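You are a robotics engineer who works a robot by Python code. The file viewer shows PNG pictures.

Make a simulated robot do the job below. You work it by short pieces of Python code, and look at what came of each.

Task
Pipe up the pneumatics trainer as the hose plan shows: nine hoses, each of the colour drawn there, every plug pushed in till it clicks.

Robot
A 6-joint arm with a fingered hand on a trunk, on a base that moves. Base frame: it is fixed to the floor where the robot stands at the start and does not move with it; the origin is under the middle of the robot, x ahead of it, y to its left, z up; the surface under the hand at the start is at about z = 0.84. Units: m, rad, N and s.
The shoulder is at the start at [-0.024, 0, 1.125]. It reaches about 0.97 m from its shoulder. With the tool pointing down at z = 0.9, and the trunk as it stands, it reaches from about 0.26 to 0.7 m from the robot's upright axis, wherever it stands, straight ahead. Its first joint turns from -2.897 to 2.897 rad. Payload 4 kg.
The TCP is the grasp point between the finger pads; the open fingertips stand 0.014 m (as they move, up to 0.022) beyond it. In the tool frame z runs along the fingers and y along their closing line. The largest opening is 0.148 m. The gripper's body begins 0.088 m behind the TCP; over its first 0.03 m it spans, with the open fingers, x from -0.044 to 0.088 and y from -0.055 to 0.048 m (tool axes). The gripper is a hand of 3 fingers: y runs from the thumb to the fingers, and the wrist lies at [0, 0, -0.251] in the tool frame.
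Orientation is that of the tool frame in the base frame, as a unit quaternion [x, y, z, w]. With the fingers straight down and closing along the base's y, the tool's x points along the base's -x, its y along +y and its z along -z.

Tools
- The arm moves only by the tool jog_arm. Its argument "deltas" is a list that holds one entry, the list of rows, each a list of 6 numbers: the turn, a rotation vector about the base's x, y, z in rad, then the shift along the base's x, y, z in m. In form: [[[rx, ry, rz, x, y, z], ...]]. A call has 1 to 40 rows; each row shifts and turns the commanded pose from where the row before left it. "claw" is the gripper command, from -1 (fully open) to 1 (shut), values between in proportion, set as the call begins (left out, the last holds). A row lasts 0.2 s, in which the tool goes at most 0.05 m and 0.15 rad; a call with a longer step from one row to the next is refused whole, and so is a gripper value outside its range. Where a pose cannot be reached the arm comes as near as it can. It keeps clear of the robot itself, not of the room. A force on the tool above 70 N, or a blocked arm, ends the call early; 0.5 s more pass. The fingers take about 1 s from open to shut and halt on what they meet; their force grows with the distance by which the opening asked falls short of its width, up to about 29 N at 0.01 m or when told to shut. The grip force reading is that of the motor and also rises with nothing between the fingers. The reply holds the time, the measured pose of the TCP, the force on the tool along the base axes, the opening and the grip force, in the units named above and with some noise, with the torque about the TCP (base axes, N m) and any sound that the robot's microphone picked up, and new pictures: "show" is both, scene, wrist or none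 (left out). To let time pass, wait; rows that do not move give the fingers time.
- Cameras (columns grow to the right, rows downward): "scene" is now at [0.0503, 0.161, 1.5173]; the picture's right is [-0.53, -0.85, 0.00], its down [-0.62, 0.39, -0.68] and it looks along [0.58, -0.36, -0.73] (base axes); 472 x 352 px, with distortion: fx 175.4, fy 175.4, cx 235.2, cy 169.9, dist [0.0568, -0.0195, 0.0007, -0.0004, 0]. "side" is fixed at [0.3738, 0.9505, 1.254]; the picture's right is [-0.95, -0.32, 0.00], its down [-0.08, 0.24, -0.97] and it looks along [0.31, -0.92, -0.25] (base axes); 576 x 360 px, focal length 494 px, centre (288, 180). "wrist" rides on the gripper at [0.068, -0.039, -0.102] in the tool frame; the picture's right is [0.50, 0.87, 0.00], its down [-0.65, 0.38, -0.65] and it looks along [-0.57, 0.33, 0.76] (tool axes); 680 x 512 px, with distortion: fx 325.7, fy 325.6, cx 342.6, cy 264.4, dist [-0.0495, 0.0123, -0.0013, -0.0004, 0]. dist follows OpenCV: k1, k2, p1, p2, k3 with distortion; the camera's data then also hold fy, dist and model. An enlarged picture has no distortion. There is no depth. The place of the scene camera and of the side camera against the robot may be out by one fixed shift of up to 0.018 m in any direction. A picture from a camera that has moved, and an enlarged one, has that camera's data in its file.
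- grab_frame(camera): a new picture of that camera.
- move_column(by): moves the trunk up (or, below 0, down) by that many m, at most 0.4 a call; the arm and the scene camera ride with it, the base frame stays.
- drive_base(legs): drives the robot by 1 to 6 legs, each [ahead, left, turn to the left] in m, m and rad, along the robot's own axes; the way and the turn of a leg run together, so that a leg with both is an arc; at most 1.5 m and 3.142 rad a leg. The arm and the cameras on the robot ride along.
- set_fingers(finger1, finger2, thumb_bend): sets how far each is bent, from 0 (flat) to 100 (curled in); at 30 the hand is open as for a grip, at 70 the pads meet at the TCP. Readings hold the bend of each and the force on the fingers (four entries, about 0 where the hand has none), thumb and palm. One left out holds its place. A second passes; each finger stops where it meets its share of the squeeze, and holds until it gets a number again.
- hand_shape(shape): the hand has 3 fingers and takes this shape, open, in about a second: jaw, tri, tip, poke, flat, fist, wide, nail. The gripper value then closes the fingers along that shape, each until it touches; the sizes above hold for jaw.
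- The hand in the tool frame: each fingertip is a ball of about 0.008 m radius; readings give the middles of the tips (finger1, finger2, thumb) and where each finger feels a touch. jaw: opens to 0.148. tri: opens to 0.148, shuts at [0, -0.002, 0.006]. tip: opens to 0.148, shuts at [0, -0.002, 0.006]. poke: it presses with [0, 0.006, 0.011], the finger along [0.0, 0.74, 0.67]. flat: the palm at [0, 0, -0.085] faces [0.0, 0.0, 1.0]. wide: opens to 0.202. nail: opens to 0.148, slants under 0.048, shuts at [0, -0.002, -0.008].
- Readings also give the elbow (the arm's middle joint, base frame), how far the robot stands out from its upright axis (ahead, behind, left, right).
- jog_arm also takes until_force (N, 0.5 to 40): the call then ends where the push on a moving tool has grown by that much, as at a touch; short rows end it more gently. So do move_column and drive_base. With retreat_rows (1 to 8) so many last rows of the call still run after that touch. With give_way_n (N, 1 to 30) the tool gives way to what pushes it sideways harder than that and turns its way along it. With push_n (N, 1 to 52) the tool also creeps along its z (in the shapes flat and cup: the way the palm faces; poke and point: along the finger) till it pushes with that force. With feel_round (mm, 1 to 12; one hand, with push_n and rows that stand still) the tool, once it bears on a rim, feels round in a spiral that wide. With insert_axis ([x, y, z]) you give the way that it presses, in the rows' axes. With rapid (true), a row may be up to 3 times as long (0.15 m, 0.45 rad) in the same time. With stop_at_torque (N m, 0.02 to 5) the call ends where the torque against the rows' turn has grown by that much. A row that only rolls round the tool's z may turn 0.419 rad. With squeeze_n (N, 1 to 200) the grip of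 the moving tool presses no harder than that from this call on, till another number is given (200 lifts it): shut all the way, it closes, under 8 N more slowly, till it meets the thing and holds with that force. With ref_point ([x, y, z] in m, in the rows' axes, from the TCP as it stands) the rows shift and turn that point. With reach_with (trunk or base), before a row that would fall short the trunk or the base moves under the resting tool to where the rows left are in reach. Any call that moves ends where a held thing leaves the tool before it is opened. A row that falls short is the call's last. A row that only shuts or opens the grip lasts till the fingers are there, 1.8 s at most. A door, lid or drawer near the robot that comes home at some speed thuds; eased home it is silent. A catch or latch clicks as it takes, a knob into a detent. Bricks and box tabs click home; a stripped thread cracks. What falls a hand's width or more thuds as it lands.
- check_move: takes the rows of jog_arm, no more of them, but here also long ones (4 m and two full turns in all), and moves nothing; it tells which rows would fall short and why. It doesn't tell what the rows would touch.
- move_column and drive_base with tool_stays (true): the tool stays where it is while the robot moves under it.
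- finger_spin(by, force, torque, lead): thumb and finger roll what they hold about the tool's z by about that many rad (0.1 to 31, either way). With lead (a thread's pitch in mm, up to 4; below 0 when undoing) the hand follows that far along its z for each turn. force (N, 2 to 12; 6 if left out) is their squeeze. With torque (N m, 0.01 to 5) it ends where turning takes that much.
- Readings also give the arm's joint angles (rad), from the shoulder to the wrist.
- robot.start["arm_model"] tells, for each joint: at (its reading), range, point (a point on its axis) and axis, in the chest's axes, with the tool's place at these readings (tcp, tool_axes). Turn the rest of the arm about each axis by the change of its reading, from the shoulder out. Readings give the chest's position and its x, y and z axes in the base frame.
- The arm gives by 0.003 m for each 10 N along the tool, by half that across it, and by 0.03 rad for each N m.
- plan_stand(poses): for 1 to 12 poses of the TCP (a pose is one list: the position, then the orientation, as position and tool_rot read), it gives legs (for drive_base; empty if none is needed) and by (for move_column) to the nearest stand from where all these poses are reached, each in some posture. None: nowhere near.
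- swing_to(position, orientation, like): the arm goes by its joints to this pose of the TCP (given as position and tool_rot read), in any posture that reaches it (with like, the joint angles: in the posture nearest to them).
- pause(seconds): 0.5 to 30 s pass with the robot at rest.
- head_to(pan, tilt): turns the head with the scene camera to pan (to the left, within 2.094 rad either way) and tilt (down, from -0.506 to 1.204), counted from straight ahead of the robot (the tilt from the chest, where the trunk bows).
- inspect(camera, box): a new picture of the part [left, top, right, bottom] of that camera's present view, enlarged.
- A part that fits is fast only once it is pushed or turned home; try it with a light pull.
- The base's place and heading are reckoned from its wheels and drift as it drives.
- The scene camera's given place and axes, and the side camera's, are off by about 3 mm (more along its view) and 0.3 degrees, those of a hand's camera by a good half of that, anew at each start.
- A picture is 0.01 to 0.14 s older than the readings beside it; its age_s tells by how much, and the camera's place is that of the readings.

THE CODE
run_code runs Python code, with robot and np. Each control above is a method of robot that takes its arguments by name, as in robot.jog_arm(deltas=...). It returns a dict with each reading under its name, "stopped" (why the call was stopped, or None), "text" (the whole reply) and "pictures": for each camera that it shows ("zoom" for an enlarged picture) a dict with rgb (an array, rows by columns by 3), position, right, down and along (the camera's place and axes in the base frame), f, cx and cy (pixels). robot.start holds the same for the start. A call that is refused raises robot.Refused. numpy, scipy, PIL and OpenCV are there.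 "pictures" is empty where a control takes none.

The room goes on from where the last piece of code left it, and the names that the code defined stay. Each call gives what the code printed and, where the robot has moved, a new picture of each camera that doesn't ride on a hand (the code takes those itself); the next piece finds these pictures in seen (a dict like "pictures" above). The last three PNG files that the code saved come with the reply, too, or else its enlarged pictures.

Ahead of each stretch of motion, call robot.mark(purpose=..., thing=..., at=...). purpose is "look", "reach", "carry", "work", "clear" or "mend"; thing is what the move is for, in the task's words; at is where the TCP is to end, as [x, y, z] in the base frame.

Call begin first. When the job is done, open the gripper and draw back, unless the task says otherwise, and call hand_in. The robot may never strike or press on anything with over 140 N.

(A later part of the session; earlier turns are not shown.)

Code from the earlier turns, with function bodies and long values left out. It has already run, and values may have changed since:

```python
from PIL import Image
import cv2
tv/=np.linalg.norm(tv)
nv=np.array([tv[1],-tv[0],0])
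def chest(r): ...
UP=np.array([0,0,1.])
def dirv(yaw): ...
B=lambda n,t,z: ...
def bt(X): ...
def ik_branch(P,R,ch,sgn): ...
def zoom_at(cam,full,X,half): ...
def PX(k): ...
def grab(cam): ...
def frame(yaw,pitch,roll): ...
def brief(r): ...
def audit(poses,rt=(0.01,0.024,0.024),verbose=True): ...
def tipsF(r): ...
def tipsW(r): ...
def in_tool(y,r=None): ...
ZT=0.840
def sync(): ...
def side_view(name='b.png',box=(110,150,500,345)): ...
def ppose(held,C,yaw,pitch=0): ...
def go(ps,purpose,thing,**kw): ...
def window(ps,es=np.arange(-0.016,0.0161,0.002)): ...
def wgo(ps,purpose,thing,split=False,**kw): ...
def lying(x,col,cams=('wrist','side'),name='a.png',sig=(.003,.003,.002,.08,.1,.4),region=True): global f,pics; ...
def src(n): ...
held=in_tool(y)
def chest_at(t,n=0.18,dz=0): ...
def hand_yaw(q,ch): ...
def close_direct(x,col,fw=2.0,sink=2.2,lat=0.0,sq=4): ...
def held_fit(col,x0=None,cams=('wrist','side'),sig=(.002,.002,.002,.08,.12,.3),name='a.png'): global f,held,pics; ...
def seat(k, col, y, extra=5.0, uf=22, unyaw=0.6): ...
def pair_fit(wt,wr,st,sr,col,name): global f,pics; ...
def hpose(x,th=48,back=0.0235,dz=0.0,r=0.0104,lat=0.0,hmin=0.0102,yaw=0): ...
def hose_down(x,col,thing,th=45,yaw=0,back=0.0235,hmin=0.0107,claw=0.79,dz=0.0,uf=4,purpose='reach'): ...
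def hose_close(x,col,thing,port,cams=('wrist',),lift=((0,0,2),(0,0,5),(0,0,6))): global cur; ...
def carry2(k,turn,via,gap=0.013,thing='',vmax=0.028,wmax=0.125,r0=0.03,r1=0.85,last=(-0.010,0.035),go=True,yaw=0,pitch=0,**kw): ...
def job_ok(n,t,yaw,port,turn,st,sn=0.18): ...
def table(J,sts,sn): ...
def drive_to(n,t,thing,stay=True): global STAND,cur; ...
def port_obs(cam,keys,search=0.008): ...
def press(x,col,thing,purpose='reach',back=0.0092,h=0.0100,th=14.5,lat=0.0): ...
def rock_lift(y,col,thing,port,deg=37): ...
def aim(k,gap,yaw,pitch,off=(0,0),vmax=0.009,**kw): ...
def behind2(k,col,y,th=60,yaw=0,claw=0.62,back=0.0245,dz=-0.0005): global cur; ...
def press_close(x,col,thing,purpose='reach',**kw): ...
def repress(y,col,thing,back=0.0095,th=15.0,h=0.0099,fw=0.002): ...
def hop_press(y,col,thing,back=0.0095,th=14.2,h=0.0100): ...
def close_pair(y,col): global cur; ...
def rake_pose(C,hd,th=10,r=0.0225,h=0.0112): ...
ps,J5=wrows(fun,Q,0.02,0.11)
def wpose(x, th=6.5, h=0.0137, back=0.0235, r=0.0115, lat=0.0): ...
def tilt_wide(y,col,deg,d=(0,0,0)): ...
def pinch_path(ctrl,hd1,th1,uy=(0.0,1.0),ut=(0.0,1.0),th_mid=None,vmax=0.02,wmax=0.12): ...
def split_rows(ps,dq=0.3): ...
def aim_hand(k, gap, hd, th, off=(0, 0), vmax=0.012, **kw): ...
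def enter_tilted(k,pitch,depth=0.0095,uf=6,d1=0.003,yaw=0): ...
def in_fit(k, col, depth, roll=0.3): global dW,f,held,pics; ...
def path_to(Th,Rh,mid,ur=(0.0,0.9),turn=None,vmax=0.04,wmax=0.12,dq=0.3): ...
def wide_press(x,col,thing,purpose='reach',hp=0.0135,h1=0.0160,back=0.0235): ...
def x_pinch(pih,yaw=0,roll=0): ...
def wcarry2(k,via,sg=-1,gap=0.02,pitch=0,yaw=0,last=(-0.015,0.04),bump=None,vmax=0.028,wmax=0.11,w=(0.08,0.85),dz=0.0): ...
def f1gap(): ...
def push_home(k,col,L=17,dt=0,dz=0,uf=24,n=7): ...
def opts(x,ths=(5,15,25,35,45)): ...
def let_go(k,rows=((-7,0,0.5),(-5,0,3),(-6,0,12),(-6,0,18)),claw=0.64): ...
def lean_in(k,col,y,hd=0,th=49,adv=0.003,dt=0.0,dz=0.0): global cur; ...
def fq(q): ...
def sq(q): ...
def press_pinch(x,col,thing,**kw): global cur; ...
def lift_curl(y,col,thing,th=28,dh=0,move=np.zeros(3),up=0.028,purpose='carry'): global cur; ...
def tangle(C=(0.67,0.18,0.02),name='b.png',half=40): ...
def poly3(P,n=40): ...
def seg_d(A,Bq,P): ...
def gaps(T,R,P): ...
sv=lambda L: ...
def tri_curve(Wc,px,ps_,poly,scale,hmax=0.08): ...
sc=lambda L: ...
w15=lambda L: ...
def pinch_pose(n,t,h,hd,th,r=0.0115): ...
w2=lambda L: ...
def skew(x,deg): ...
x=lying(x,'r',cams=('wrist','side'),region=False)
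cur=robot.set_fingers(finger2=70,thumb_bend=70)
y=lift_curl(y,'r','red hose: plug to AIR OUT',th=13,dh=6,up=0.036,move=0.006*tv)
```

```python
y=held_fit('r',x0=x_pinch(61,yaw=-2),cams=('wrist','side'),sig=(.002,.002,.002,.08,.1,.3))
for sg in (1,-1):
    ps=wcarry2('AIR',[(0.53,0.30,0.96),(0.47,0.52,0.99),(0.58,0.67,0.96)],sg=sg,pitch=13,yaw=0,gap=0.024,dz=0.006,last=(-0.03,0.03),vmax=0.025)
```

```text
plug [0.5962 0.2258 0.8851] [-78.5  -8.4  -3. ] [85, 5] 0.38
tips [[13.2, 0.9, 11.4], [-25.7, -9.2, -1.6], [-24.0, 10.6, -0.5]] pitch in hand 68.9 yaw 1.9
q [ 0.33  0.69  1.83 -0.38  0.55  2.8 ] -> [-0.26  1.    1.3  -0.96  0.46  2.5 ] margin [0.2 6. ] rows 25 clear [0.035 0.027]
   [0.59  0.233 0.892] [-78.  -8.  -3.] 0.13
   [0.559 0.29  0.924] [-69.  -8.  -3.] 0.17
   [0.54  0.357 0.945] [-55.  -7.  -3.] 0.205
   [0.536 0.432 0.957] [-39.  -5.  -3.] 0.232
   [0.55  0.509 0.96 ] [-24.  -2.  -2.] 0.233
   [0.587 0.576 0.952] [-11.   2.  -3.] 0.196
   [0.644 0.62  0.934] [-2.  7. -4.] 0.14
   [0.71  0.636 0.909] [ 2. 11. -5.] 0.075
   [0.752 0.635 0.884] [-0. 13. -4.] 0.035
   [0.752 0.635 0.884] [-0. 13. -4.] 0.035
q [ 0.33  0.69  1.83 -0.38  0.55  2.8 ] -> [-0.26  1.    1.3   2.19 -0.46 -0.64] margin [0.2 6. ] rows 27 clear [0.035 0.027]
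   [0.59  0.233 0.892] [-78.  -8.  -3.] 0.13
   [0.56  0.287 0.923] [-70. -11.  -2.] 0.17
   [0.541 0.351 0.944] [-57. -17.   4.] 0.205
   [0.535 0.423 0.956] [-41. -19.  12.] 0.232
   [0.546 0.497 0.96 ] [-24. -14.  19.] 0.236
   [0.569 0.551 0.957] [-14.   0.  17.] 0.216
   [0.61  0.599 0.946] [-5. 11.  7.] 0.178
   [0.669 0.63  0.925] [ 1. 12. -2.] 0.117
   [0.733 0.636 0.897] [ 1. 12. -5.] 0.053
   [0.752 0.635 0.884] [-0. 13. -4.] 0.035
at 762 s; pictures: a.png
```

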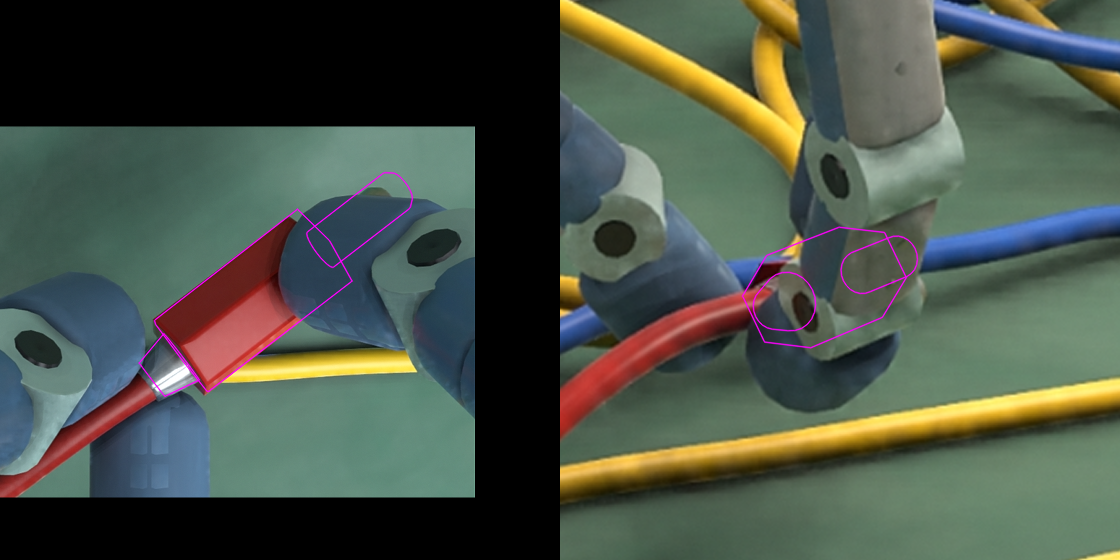

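```python
sync(); print(brief(cur) if callable(brief) else '')
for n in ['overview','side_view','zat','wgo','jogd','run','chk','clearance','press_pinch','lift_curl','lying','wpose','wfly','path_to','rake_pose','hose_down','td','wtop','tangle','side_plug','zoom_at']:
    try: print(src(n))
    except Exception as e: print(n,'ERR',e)
```

```text
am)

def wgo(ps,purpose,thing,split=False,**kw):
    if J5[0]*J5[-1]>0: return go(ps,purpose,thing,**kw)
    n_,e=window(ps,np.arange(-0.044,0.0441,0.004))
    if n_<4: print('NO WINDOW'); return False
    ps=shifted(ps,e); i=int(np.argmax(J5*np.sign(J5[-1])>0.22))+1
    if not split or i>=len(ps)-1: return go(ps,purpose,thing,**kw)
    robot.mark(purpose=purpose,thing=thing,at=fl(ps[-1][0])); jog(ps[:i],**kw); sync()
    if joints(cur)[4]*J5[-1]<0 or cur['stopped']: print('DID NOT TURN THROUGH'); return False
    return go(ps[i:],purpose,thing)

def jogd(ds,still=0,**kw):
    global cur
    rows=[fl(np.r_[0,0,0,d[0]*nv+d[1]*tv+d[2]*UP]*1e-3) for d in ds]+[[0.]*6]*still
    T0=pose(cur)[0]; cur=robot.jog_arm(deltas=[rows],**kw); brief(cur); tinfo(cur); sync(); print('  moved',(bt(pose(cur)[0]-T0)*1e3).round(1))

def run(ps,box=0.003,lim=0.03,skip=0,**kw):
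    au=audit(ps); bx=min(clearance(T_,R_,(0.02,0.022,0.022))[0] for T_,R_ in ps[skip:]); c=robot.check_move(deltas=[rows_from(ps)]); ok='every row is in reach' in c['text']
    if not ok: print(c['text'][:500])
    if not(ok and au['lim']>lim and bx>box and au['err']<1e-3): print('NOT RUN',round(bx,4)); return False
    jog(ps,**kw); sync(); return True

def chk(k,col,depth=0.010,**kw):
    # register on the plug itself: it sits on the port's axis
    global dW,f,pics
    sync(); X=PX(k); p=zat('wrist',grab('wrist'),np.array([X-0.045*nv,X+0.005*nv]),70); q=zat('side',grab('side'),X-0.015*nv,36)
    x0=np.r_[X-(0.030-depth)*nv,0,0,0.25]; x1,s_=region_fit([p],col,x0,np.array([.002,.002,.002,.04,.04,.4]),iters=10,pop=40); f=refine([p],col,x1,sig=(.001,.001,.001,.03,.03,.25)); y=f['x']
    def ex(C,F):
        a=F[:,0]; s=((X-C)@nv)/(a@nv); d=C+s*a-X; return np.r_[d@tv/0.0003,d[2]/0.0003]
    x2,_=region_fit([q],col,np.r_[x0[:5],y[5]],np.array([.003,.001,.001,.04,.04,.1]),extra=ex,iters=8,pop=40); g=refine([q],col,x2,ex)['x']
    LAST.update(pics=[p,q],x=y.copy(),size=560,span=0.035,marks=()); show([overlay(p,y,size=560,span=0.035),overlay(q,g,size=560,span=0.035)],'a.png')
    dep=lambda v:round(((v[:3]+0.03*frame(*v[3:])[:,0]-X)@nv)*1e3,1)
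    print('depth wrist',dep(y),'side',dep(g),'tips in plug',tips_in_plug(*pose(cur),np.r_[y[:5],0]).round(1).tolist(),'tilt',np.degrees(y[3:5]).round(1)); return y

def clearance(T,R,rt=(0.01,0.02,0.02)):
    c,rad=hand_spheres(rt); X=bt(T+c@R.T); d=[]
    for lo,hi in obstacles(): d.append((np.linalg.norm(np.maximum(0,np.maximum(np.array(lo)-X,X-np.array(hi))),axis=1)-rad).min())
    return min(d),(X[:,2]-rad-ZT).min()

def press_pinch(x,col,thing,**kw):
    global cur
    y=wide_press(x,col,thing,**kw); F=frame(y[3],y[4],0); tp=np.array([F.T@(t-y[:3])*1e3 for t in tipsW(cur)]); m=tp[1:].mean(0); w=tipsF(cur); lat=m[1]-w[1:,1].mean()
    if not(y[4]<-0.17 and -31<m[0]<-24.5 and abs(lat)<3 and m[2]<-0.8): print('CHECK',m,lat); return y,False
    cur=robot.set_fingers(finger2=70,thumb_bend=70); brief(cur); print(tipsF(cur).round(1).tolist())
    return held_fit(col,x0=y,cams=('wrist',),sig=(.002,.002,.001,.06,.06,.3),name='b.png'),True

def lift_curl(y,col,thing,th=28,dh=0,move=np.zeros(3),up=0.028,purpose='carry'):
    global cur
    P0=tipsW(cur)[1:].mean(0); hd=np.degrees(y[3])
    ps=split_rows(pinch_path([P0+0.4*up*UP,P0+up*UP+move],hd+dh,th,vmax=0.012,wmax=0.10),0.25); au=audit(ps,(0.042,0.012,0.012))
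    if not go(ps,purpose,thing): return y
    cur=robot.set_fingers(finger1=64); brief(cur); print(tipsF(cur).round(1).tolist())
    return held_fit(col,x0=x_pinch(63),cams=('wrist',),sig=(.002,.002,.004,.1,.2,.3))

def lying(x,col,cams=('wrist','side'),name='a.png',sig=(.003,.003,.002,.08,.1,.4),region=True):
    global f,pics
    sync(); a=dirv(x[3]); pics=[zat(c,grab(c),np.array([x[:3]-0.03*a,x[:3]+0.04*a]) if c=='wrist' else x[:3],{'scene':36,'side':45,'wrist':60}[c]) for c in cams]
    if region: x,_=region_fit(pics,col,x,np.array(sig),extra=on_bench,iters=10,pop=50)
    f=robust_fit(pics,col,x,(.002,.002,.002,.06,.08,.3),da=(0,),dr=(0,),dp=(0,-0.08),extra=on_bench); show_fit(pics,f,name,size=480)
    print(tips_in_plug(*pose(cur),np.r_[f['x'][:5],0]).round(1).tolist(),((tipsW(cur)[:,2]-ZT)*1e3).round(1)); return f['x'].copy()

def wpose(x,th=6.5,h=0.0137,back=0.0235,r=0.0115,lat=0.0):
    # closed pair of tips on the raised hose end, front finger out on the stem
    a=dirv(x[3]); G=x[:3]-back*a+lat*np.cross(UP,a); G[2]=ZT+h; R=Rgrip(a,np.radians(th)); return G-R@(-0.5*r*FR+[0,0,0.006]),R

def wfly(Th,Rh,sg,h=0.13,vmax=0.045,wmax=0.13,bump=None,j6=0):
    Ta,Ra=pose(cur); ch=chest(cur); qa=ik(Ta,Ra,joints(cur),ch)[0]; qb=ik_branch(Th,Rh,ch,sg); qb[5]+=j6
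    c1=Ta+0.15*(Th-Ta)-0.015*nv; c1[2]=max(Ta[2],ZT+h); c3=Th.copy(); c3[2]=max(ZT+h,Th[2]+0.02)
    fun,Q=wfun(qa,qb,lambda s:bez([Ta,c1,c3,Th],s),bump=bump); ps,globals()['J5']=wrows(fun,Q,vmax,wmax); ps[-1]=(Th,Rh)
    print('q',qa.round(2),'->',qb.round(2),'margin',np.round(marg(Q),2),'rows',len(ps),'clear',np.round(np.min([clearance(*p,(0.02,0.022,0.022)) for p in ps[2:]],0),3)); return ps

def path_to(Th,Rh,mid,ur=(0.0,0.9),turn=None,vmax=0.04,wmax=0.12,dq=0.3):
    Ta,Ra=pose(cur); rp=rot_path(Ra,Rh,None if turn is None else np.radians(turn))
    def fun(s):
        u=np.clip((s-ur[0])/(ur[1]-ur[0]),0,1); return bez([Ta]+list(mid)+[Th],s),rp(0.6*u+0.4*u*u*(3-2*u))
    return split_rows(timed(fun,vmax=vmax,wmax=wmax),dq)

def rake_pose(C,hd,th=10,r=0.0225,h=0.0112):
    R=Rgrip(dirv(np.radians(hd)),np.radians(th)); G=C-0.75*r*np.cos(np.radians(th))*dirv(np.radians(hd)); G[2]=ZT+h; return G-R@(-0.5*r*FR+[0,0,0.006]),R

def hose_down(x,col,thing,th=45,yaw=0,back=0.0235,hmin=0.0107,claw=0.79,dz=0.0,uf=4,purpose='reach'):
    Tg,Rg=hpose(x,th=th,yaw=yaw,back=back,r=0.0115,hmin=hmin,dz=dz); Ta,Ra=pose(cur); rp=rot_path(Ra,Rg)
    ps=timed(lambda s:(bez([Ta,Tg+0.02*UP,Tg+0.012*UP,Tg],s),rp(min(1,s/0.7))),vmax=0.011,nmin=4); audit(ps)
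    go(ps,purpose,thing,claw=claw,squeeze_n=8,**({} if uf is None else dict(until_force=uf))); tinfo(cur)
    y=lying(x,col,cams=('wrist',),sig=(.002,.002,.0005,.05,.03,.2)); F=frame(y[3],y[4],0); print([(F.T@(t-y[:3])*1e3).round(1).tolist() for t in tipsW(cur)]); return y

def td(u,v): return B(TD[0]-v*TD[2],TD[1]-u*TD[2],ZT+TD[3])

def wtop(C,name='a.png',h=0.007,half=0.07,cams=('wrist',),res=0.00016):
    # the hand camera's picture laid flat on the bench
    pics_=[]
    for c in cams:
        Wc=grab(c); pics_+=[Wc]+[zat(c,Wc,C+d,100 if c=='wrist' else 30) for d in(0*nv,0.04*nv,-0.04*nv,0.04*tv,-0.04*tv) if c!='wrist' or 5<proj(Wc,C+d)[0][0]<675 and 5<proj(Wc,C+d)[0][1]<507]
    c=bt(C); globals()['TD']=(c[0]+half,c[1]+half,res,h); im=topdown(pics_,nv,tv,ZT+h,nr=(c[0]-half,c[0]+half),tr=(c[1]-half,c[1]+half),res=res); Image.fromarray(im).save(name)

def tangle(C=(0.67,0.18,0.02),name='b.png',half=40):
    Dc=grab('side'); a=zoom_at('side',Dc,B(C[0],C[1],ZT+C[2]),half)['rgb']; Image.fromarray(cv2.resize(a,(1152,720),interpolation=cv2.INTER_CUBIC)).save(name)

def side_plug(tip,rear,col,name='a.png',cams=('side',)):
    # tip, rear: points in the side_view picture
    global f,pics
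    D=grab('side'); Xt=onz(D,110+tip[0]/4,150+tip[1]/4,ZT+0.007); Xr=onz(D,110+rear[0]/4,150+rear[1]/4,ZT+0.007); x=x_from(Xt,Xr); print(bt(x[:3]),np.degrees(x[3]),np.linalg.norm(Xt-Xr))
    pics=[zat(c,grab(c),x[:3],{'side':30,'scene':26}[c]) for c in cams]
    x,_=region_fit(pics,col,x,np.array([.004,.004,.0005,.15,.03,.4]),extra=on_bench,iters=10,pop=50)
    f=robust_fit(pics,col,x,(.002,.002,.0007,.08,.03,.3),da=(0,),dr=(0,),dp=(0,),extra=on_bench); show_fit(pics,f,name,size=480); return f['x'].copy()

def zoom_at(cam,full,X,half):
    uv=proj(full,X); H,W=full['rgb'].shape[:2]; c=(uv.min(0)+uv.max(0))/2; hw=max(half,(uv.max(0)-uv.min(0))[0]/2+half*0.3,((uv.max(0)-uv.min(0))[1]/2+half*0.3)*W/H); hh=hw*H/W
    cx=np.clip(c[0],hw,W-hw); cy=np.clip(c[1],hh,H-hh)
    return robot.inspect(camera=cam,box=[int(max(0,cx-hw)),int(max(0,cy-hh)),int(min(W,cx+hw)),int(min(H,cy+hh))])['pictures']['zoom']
at 762 s; pictures: none, as the robot has not moved
```

```python
sync(); brief(cur); print(tipsF(cur).round(1).tolist())
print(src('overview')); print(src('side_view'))
side_view('a.png') if True else None
Image.fromarray(grab('wrist')['rgb']).save('b.png')
S=grab('scene'); Image.fromarray(cv2.resize(S['rgb'],None,fx=2.5,fy=2.5,interpolation=cv2.INTER_CUBIC)).save('c.png')
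```

```text
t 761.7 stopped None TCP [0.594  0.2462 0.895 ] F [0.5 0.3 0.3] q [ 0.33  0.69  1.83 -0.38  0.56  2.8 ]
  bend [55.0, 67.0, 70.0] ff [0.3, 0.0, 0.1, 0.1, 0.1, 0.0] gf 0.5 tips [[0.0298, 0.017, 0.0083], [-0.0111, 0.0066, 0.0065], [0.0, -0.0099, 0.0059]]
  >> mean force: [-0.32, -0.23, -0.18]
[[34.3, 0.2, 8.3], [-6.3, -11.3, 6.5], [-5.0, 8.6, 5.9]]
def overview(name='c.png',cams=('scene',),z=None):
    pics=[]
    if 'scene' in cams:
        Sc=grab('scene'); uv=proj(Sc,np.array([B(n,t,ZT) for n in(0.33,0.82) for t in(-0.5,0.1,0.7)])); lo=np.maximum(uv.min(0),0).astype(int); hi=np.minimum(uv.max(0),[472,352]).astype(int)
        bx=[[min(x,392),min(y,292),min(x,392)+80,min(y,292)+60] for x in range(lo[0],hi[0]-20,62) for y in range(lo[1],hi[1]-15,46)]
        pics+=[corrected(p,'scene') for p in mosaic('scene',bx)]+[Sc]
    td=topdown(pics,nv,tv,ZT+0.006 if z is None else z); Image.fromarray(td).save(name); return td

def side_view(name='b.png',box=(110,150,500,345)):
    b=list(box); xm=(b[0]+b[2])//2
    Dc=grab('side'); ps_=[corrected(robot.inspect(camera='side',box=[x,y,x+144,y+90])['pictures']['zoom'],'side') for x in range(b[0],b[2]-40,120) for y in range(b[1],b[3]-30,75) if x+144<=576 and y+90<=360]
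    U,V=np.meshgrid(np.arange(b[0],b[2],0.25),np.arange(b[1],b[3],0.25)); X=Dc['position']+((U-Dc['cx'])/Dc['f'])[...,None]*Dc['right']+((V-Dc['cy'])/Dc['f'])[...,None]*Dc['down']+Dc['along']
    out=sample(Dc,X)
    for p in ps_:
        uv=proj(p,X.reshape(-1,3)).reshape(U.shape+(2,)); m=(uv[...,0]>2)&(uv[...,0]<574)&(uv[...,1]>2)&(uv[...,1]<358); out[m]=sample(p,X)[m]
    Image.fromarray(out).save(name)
at 762 s; pictures: a.png, b.png, c.png
```

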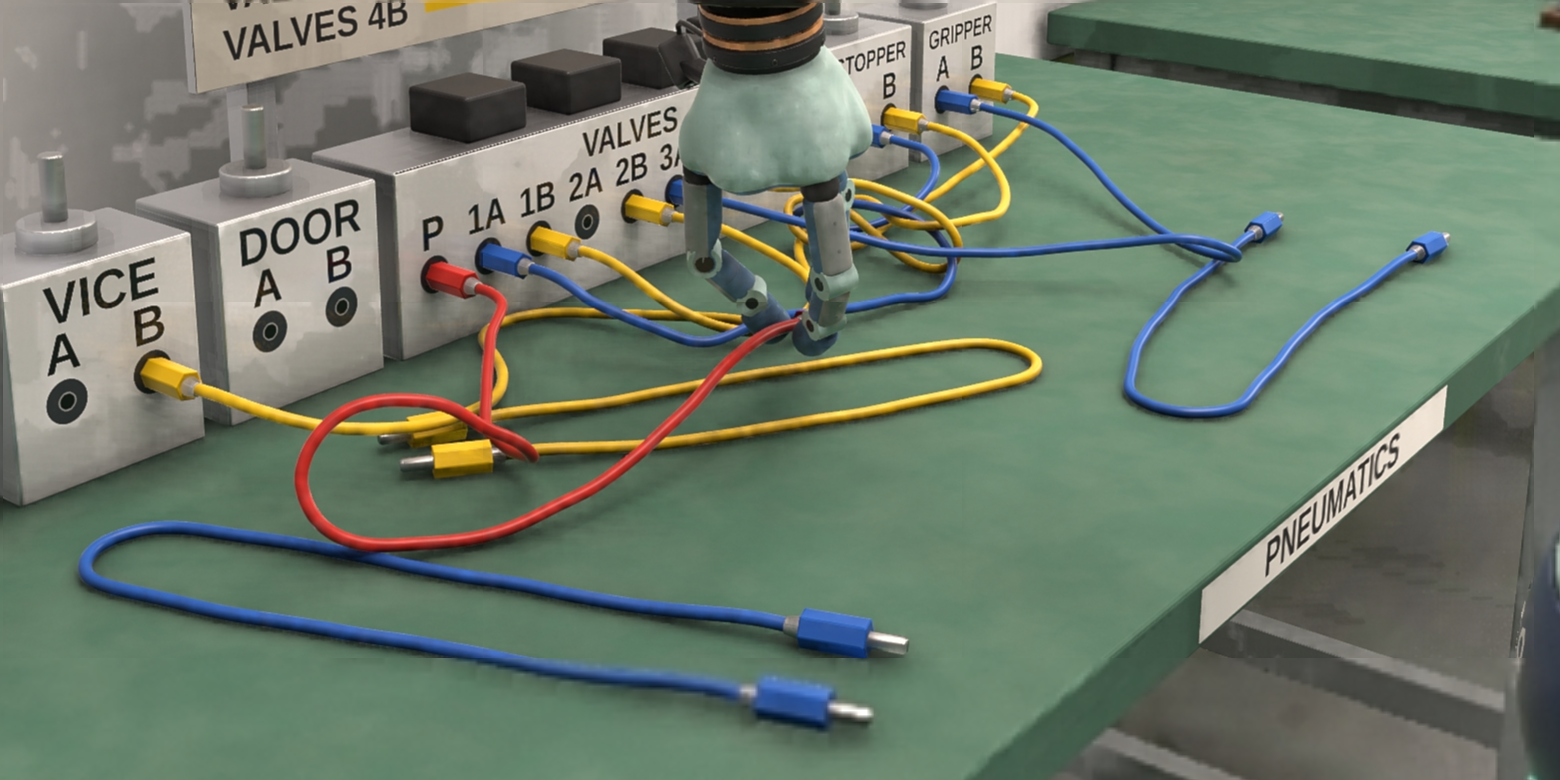

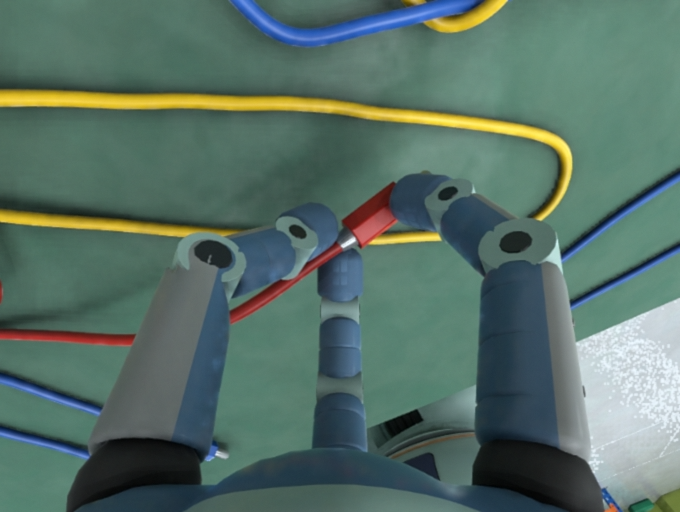

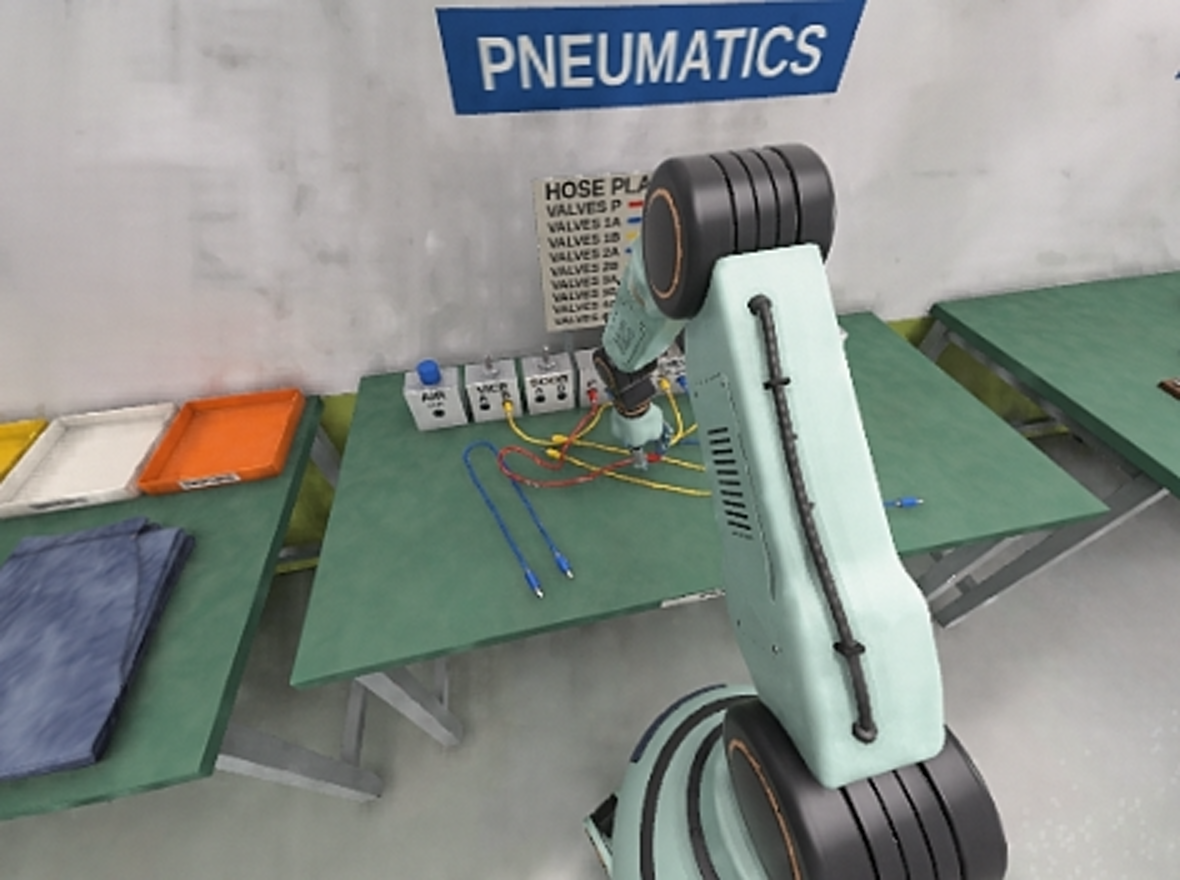

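```python
y=held_fit('r',x0=x_pinch(61,yaw=-2),cams=('wrist',),sig=(.002,.002,.002,.08,.08,.3))
held_meas=held
held=in_tool(x_pinch(61,yaw=-2))
ps=wcarry2('AIR',[(0.53,0.30,0.96),(0.47,0.52,0.99),(0.58,0.67,0.96)],sg=1,pitch=13,yaw=0,gap=0.024,dz=0.006,last=(-0.03,0.03),vmax=0.025)
print(J5[0],J5[-1])
```

```text
plug [0.5965 0.2272 0.886 ] [-87.5 -22.2  -4.2] [84] 0.27
tips [[11.5, 2.9, 13.8], [-21.3, -13.4, -7.2], [-22.8, 6.4, -6.9]] pitch in hand 55.0 yaw -6.5
q [ 0.33  0.69  1.83 -0.38  0.55  2.8 ] -> [-0.26  0.98  1.44 -1.56  0.39  3.05] margin [-0.05  6.  ] rows 25 clear [0.038 0.027]
   [0.589 0.236 0.89 ] [-82. -16.  -0.] 0.13
   [0.558 0.292 0.923] [-73. -16.  -0.] 0.171
   [0.54  0.359 0.944] [-58. -13.   0.] 0.209
   [0.535 0.433 0.957] [-41.  -9.   1.] 0.24
   [0.55  0.509 0.96 ] [-25.  -5.   2.] 0.234
   [0.587 0.576 0.952] [-12.   1.   2.] 0.199
   [0.644 0.62  0.934] [-3.  6.  1.] 0.143
   [0.71  0.636 0.909] [ 2. 11.  0.] 0.079
   [0.752 0.635 0.884] [-0. 13.  1.] 0.038
   [0.752 0.635 0.884] [-0. 13.  1.] 0.038
0.5529212335468866 0.38742436564281973
at 762 s; pictures: a.png
```

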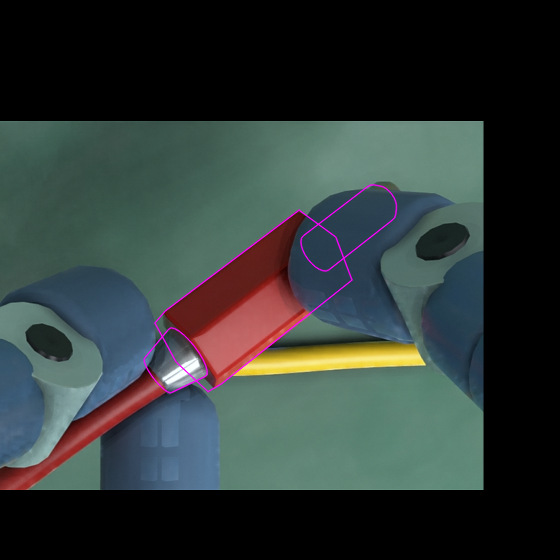

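```python
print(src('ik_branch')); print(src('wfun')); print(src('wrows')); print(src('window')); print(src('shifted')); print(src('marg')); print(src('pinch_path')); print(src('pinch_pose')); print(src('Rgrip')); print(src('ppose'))
ch=chest(cur)
for pih in (55,58,61,64):
    h_=in_tool(x_pinch(pih,yaw=-2))
    for yaw in (-8,0,8):
        for pitch in (10.5,13):
            a=frame(np.radians(yaw),np.radians(pitch),0)[:,0]; Cb=PX('AIR')-nv*0.024-0.03*a+0.006*UP; Tb,Rb=ppose(h_,Cb,yaw,pitch)
            print(pih,yaw,pitch,ik_branch(Tb,Rb,ch,1).round(2),ik_branch(Tb,Rb,ch,-1).round(2))
for th in (35,42,49):
    Tb,Rb=pinch_pose(PX('AIR')-0.045*nv,0,th)
    print(th,ik_branch(Tb,Rb,ch,1).round(2),ik_branch(Tb,Rb,ch,-1).round(2))
```

```text
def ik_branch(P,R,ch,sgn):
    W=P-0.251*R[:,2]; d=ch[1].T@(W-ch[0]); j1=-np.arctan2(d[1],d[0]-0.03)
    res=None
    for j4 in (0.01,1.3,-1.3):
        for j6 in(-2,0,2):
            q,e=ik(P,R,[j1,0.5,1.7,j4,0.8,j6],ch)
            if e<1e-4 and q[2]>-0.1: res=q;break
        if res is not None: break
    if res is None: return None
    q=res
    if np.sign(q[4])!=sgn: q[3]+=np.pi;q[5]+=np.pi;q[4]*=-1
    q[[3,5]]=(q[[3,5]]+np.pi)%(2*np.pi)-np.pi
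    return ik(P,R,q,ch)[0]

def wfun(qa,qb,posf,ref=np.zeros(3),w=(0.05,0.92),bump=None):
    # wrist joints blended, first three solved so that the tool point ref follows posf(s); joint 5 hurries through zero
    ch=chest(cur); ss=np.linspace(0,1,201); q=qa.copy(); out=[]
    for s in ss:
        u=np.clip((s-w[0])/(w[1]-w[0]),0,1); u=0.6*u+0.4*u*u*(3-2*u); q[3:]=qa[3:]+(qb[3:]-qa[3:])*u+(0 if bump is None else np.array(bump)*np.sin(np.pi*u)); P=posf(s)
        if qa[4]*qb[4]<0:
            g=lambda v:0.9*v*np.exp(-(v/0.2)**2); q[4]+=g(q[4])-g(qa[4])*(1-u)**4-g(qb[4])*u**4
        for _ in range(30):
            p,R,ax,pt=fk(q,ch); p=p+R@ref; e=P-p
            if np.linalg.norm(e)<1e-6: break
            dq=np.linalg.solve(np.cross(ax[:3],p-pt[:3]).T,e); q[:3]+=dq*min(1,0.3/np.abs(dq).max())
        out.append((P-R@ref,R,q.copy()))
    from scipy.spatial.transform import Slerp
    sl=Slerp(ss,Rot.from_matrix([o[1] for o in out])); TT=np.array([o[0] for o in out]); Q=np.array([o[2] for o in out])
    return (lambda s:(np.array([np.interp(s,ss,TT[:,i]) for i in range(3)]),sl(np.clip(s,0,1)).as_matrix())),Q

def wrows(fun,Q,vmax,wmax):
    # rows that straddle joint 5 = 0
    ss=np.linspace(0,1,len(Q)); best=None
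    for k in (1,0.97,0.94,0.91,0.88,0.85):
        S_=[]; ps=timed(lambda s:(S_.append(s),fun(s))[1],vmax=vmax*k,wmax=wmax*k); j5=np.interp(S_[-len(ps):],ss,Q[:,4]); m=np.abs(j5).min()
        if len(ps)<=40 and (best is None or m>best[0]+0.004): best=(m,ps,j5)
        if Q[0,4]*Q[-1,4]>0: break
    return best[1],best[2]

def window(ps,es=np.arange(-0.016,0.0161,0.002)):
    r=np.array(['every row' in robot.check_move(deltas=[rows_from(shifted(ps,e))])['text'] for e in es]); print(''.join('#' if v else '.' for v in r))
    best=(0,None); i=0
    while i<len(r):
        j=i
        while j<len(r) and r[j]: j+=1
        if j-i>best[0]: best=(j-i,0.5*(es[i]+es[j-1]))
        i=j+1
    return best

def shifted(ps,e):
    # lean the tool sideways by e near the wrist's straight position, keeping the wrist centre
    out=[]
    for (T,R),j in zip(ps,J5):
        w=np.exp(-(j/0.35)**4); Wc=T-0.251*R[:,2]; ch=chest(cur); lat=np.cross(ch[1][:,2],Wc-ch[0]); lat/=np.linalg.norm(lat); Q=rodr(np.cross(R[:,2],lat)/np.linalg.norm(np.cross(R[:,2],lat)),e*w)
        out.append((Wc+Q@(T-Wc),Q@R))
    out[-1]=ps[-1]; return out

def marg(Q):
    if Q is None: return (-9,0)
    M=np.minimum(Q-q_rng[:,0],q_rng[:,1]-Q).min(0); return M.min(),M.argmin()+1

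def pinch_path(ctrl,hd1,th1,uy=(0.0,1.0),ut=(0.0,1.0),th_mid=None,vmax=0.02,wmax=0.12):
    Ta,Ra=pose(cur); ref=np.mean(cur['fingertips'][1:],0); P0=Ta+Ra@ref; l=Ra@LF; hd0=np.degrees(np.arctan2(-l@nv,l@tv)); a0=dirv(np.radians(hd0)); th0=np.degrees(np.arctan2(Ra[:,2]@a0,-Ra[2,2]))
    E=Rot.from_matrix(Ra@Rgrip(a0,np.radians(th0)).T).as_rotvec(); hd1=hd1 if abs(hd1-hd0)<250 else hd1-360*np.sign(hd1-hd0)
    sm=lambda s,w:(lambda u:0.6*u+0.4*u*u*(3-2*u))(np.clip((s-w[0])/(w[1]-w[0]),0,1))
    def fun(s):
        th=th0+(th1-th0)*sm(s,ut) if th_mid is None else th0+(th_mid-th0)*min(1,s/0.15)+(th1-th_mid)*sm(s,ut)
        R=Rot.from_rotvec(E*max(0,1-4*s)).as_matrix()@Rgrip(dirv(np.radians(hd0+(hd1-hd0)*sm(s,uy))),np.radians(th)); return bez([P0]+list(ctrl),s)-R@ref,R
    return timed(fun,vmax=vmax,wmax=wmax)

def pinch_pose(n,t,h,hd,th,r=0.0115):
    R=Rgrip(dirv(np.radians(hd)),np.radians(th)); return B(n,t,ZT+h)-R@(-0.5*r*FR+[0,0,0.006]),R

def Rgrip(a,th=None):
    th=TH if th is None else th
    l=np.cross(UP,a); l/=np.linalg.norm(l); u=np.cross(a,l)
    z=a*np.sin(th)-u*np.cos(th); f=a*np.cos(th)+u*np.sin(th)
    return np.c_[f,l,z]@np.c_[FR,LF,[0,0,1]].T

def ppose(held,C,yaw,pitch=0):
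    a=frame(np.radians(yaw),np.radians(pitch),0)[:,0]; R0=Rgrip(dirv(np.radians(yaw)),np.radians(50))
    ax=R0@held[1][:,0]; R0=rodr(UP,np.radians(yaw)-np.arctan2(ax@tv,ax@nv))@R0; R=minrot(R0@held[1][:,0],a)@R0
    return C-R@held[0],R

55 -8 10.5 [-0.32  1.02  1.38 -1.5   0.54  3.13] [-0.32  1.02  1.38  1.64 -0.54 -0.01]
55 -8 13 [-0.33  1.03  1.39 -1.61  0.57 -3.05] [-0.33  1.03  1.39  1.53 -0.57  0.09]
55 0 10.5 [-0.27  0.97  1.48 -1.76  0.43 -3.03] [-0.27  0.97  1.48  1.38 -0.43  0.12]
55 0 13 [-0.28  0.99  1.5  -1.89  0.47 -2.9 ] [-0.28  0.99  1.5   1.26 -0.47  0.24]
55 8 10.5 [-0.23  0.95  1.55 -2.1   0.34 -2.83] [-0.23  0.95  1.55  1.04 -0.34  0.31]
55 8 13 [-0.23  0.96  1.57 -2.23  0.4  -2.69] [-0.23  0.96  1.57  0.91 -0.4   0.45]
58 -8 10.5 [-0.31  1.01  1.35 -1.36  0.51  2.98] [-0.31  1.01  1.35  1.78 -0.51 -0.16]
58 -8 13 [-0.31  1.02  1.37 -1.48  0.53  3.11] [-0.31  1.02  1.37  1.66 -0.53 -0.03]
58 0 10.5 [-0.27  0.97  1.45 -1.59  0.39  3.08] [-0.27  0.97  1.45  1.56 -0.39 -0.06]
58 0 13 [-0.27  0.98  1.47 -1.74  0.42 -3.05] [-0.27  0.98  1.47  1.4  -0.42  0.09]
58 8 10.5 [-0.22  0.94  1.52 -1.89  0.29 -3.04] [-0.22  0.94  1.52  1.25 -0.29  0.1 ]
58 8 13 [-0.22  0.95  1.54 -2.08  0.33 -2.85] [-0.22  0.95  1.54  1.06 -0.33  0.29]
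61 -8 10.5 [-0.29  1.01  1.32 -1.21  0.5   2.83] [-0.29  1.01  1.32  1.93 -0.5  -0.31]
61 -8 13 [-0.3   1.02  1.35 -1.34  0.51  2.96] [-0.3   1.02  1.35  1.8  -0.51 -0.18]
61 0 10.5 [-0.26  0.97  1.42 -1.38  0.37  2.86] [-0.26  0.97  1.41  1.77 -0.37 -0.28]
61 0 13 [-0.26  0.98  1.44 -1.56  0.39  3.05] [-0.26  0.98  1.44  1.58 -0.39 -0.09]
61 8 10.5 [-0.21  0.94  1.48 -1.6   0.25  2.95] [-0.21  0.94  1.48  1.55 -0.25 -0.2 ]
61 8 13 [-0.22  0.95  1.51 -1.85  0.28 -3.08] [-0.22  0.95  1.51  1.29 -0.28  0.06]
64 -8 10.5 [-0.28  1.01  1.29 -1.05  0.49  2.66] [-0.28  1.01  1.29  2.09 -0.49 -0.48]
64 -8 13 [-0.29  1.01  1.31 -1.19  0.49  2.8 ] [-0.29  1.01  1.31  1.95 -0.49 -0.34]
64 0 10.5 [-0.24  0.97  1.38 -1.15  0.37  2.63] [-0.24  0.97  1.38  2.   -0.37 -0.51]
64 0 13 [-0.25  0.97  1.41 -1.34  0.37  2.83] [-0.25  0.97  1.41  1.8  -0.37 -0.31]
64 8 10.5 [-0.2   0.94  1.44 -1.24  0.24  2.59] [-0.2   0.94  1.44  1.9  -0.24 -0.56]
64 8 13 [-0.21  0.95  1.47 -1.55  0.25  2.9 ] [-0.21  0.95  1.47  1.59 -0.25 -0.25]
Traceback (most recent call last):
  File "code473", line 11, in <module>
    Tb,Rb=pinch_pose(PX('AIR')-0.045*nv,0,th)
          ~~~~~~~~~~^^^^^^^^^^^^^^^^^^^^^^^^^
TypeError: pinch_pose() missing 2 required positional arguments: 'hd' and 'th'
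at 762 s; pictures: none, as the robot has not moved
```

```python
held=in_tool(x_pinch(60,yaw=-2))
ps=wcarry2('AIR',[(0.53,0.30,0.96),(0.47,0.52,0.99),(0.58,0.67,0.96)],sg=-1,pitch=13,yaw=0,gap=0.026,dz=0.006,last=(-0.03,0.03),vmax=0.025)
print(J5.round(2)); print(window(ps,np.arange(-0.044,0.0441,0.004)))
```

```text
q [ 0.33  0.69  1.83 -0.38  0.55  2.8 ] -> [-0.27  0.97  1.46  1.51 -0.4  -0.02] margin [0.2 6. ] rows 26 clear [0.041 0.028]
   [0.589 0.236 0.889] [-82. -17.  -0.] 0.13
   [0.559 0.291 0.922] [-73. -20.   1.] 0.171
   [0.54  0.357 0.944] [-59. -25.   7.] 0.207
   [0.535 0.431 0.957] [-40. -26.  14.] 0.234
   [0.549 0.506 0.96 ] [-22. -21.  21.] 0.23
   [0.577 0.564 0.955] [-11.  -8.  21.] 0.206
   [0.624 0.61  0.941] [-3.  5. 13.] 0.164
   [0.687 0.634 0.918] [ 2. 10.  3.] 0.102
   [0.744 0.635 0.889] [ 0. 13.  1.] 0.046
   [0.75  0.635 0.884] [-0. 13.  1.] 0.041
[ 0.55  0.55  0.55  0.52  0.49  0.46  0.42  0.38  0.35  0.32  0.29  0.25  0.2   0.12  0.04 -0.05 -0.14 -0.21 -0.26 -0.3  -0.33 -0.37 -0.4  -0.4  -0.4  -0.4 ]
...........#######.....
(7, np.float64(0.012000000000000052))
at 762 s; pictures: scene, side
```

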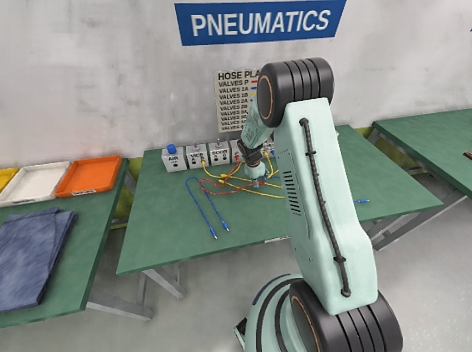

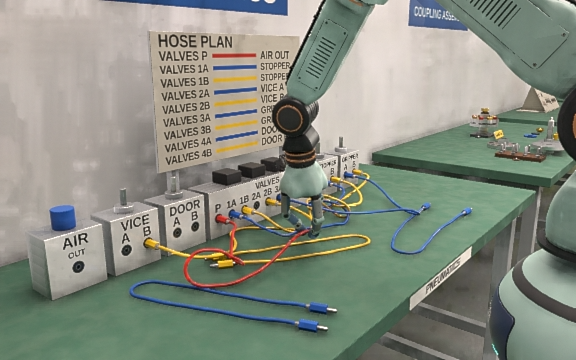

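```python
ok=wgo(ps,'carry','red hose plug to AIR OUT'); print(ok); print(tipsF(cur).round(1).tolist())
Image.fromarray(grab('wrist')['rgb']).save('b.png')
side_view('c.png',box=(10,150,400,345))
```

```text
...........#######.....
t 767.8 stopped None TCP [0.7289 0.6379 0.8889] F [-0.3  0.1  0.9] q [-0.27  0.97  1.45  1.54 -0.4  -0.05]
  bend [66.0, 67.0, 70.0] ff [0.8, 0.1, 0.0, 0.0, 0.3, 0.1] gf 0.2 tips [[0.0146, 0.0104, 0.0029], [-0.0106, 0.0071, 0.008], [0.0004, -0.0104, 0.0068]]
  >> touch: [[0.0132, 0.0046, 0.0005], -, -]
  >> joints allow a turn about the tool's z of: [2.967, -2.967]
  miss mm [1.  1.4 2.4] mrad [-5.6  0.9 -2.9]
True
[[17.8, -1.7, 2.9], [-5.6, -11.4, 8.0], [-4.9, 9.2, 6.8]]
at 768 s; pictures: scene, side, b.png, c.png
```

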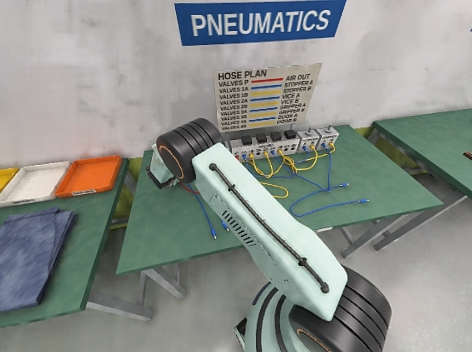

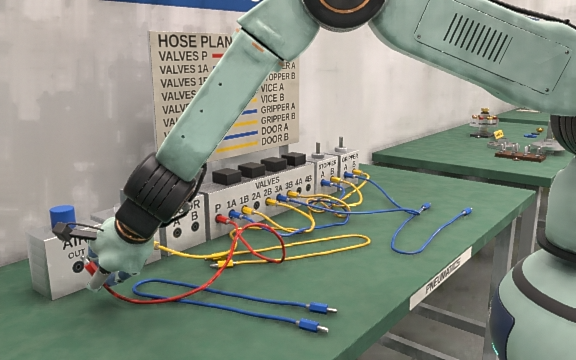

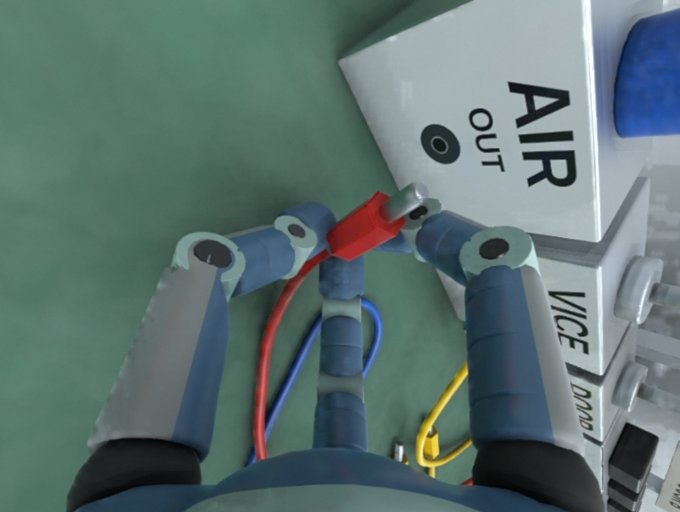

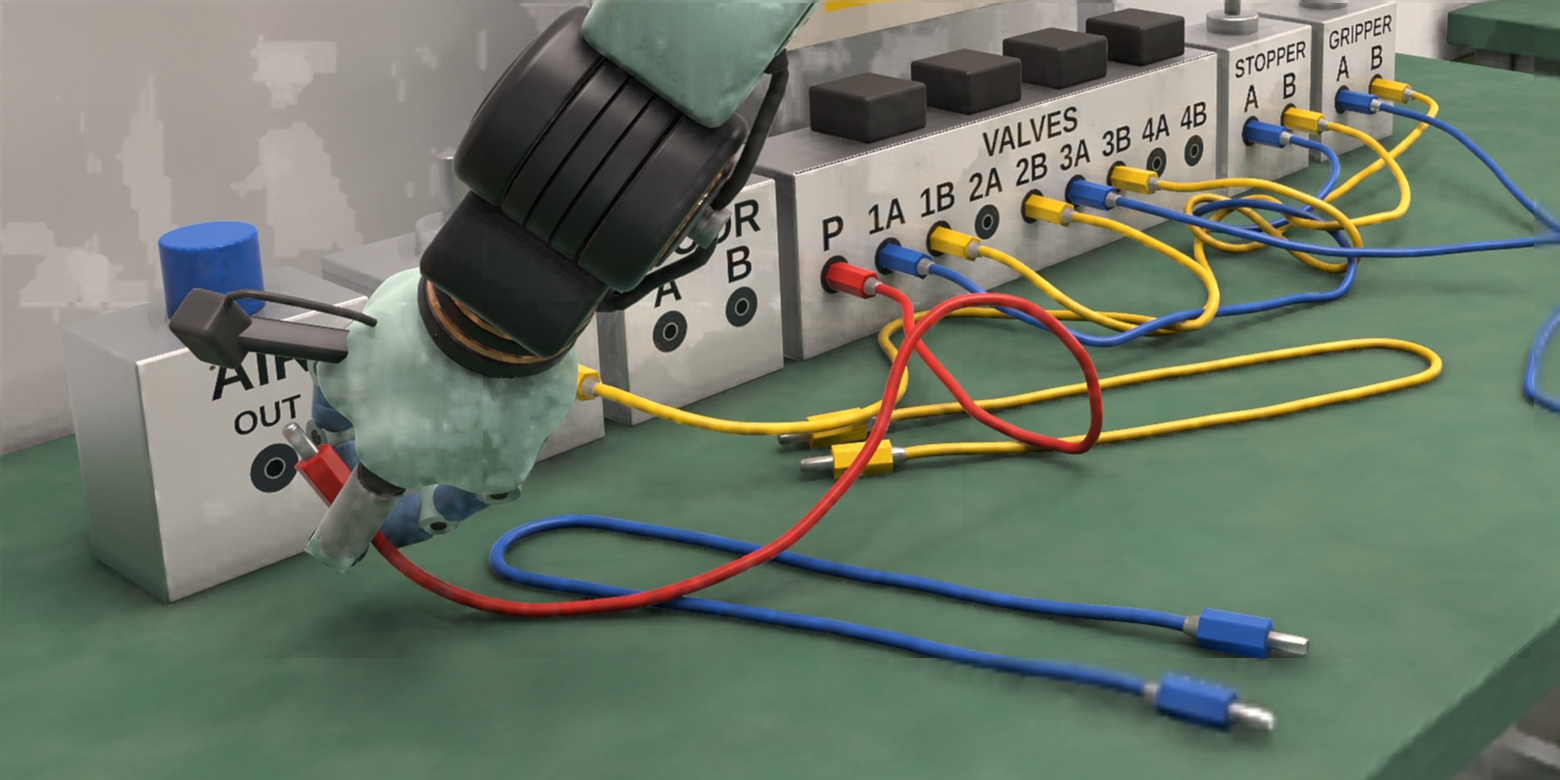

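```python
x0=x_pinch(100,yaw=15)
y=held_fit('r',x0=x0,cams=('wrist','side'),sig=(.004,.004,.004,.25,.25,.4))
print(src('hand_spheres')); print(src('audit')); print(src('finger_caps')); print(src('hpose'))
```

```text
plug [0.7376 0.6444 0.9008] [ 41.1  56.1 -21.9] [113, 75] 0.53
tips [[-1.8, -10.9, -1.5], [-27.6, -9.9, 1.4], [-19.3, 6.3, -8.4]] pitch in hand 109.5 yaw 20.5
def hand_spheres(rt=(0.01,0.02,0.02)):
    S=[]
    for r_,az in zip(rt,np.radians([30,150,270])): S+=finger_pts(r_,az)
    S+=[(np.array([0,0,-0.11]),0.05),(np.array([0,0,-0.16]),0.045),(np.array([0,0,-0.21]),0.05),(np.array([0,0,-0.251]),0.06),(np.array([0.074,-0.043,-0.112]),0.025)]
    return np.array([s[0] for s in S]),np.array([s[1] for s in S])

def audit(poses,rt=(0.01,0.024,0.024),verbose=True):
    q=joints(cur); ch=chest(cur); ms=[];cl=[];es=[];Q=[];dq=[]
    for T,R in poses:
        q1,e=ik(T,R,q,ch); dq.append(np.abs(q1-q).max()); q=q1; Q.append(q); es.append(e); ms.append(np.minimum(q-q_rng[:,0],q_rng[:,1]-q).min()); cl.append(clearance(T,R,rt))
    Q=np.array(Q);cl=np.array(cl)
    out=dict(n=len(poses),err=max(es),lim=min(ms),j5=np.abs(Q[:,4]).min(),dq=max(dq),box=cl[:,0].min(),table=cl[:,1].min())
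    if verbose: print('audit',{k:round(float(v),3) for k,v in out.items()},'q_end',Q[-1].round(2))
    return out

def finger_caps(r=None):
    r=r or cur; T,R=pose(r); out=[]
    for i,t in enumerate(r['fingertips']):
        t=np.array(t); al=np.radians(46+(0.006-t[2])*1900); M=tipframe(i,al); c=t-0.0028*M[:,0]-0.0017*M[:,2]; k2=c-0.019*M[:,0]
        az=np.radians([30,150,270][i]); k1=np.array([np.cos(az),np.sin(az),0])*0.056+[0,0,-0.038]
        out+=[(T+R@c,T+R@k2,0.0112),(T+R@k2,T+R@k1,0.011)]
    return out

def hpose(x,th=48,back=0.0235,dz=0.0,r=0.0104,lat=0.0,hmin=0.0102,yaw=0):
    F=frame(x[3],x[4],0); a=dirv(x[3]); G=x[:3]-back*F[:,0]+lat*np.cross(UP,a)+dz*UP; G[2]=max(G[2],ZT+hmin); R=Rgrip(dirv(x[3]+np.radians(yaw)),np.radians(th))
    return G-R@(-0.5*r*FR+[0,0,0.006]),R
at 768 s; pictures: a.png
```

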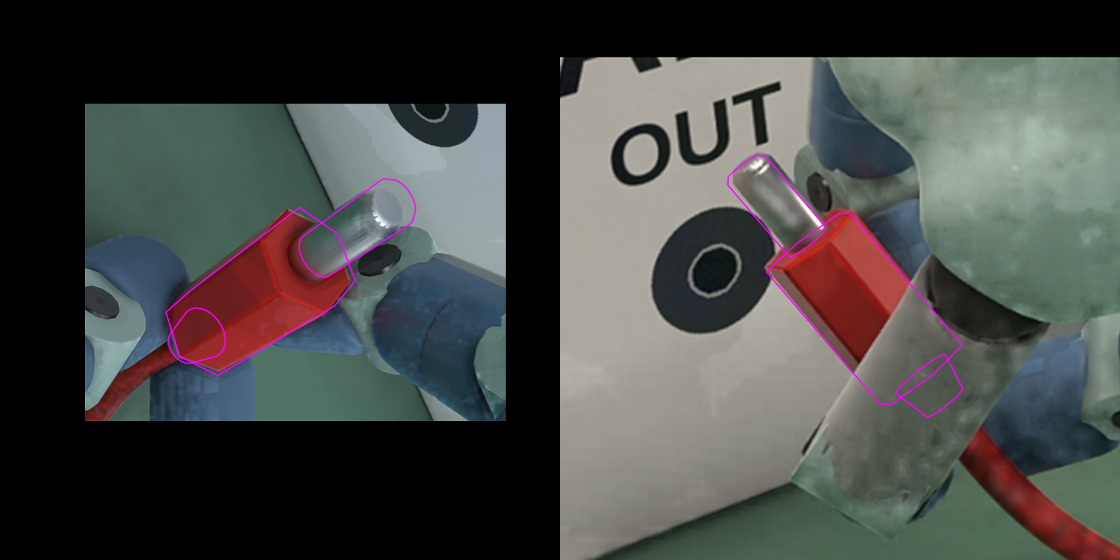

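```python
P0=tipsW(cur)[1:].mean(0); print(bt(P0))
ps=split_rows(pinch_path([B(0.69,0.645,ZT+0.04),B(0.685,0.648,ZT+0.016)],12,36,vmax=0.015,wmax=0.08),0.25); audit(ps,(0.02,0.012,0.012))
if go(ps,'mend','red plug: level it in the grip'):
    cur=robot.set_fingers(finger1=46); brief(cur); print(tipsF(cur).round(1).tolist())
    Image.fromarray(grab('wrist')['rgb']).save('b.png')
    sync(); Image.fromarray(zoom_at('side',grab('side'),tipsW(cur)[1:].mean(0),60)['rgb']).save('c.png')
```

```text
[0.7312 0.6364 0.8794]
audit {'n': 6.0, 'err': 0.0, 'lim': 1.016, 'j5': 0.255, 'dq': 0.061, 'box': 0.05, 'table': 0.006} q_end [-0.27  0.94  1.55  1.55 -0.26 -0.18]
t 769.8 stopped None TCP [0.6842 0.6481 0.8649] F [-0.2  0.6  1.5] q [-0.27  0.94  1.55  1.52 -0.25 -0.15]
  bend [66.0, 67.0, 70.0] ff [1.3, 0.1, 0.1, 0.0, 1.3, 0.0] gf 1.2 tips [[0.014, 0.0102, 0.0039], [-0.0091, 0.0093, 0.0075], [0.0005, -0.0078, 0.0058]]
  >> touch: [[0.0132, 0.0062, -0.0014], -, [0.0053, -0.0079, -0.0037]]
  >> joints allow a turn about the tool's z of: [3.142, -2.793]
  miss mm [-0.4 -1.  -0.2] mrad [ 2.8 -0.1 -2.1]
t 771.1 stopped None TCP [0.6843 0.648  0.8646] F [-0.2  0.8  0. ] q [-0.27  0.94  1.55  1.52 -0.25 -0.14]
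  bend [58.0, 68.0, 70.0] ff [0.0, 0.0, 0.1, 0.0, 0.3, 0.0] gf 0.5 tips [[0.0252, 0.0157, 0.0049], [-0.0079, 0.0086, 0.0066], [0.0, -0.01, 0.0072]]
  >> mean force: [0.27, -0.21, 0.55]
[[29.7, -1.0, 4.9], [-2.5, -11.4, 6.6], [-5.0, 8.7, 7.2]]
at 771 s; pictures: scene, side, b.png, c.png
```

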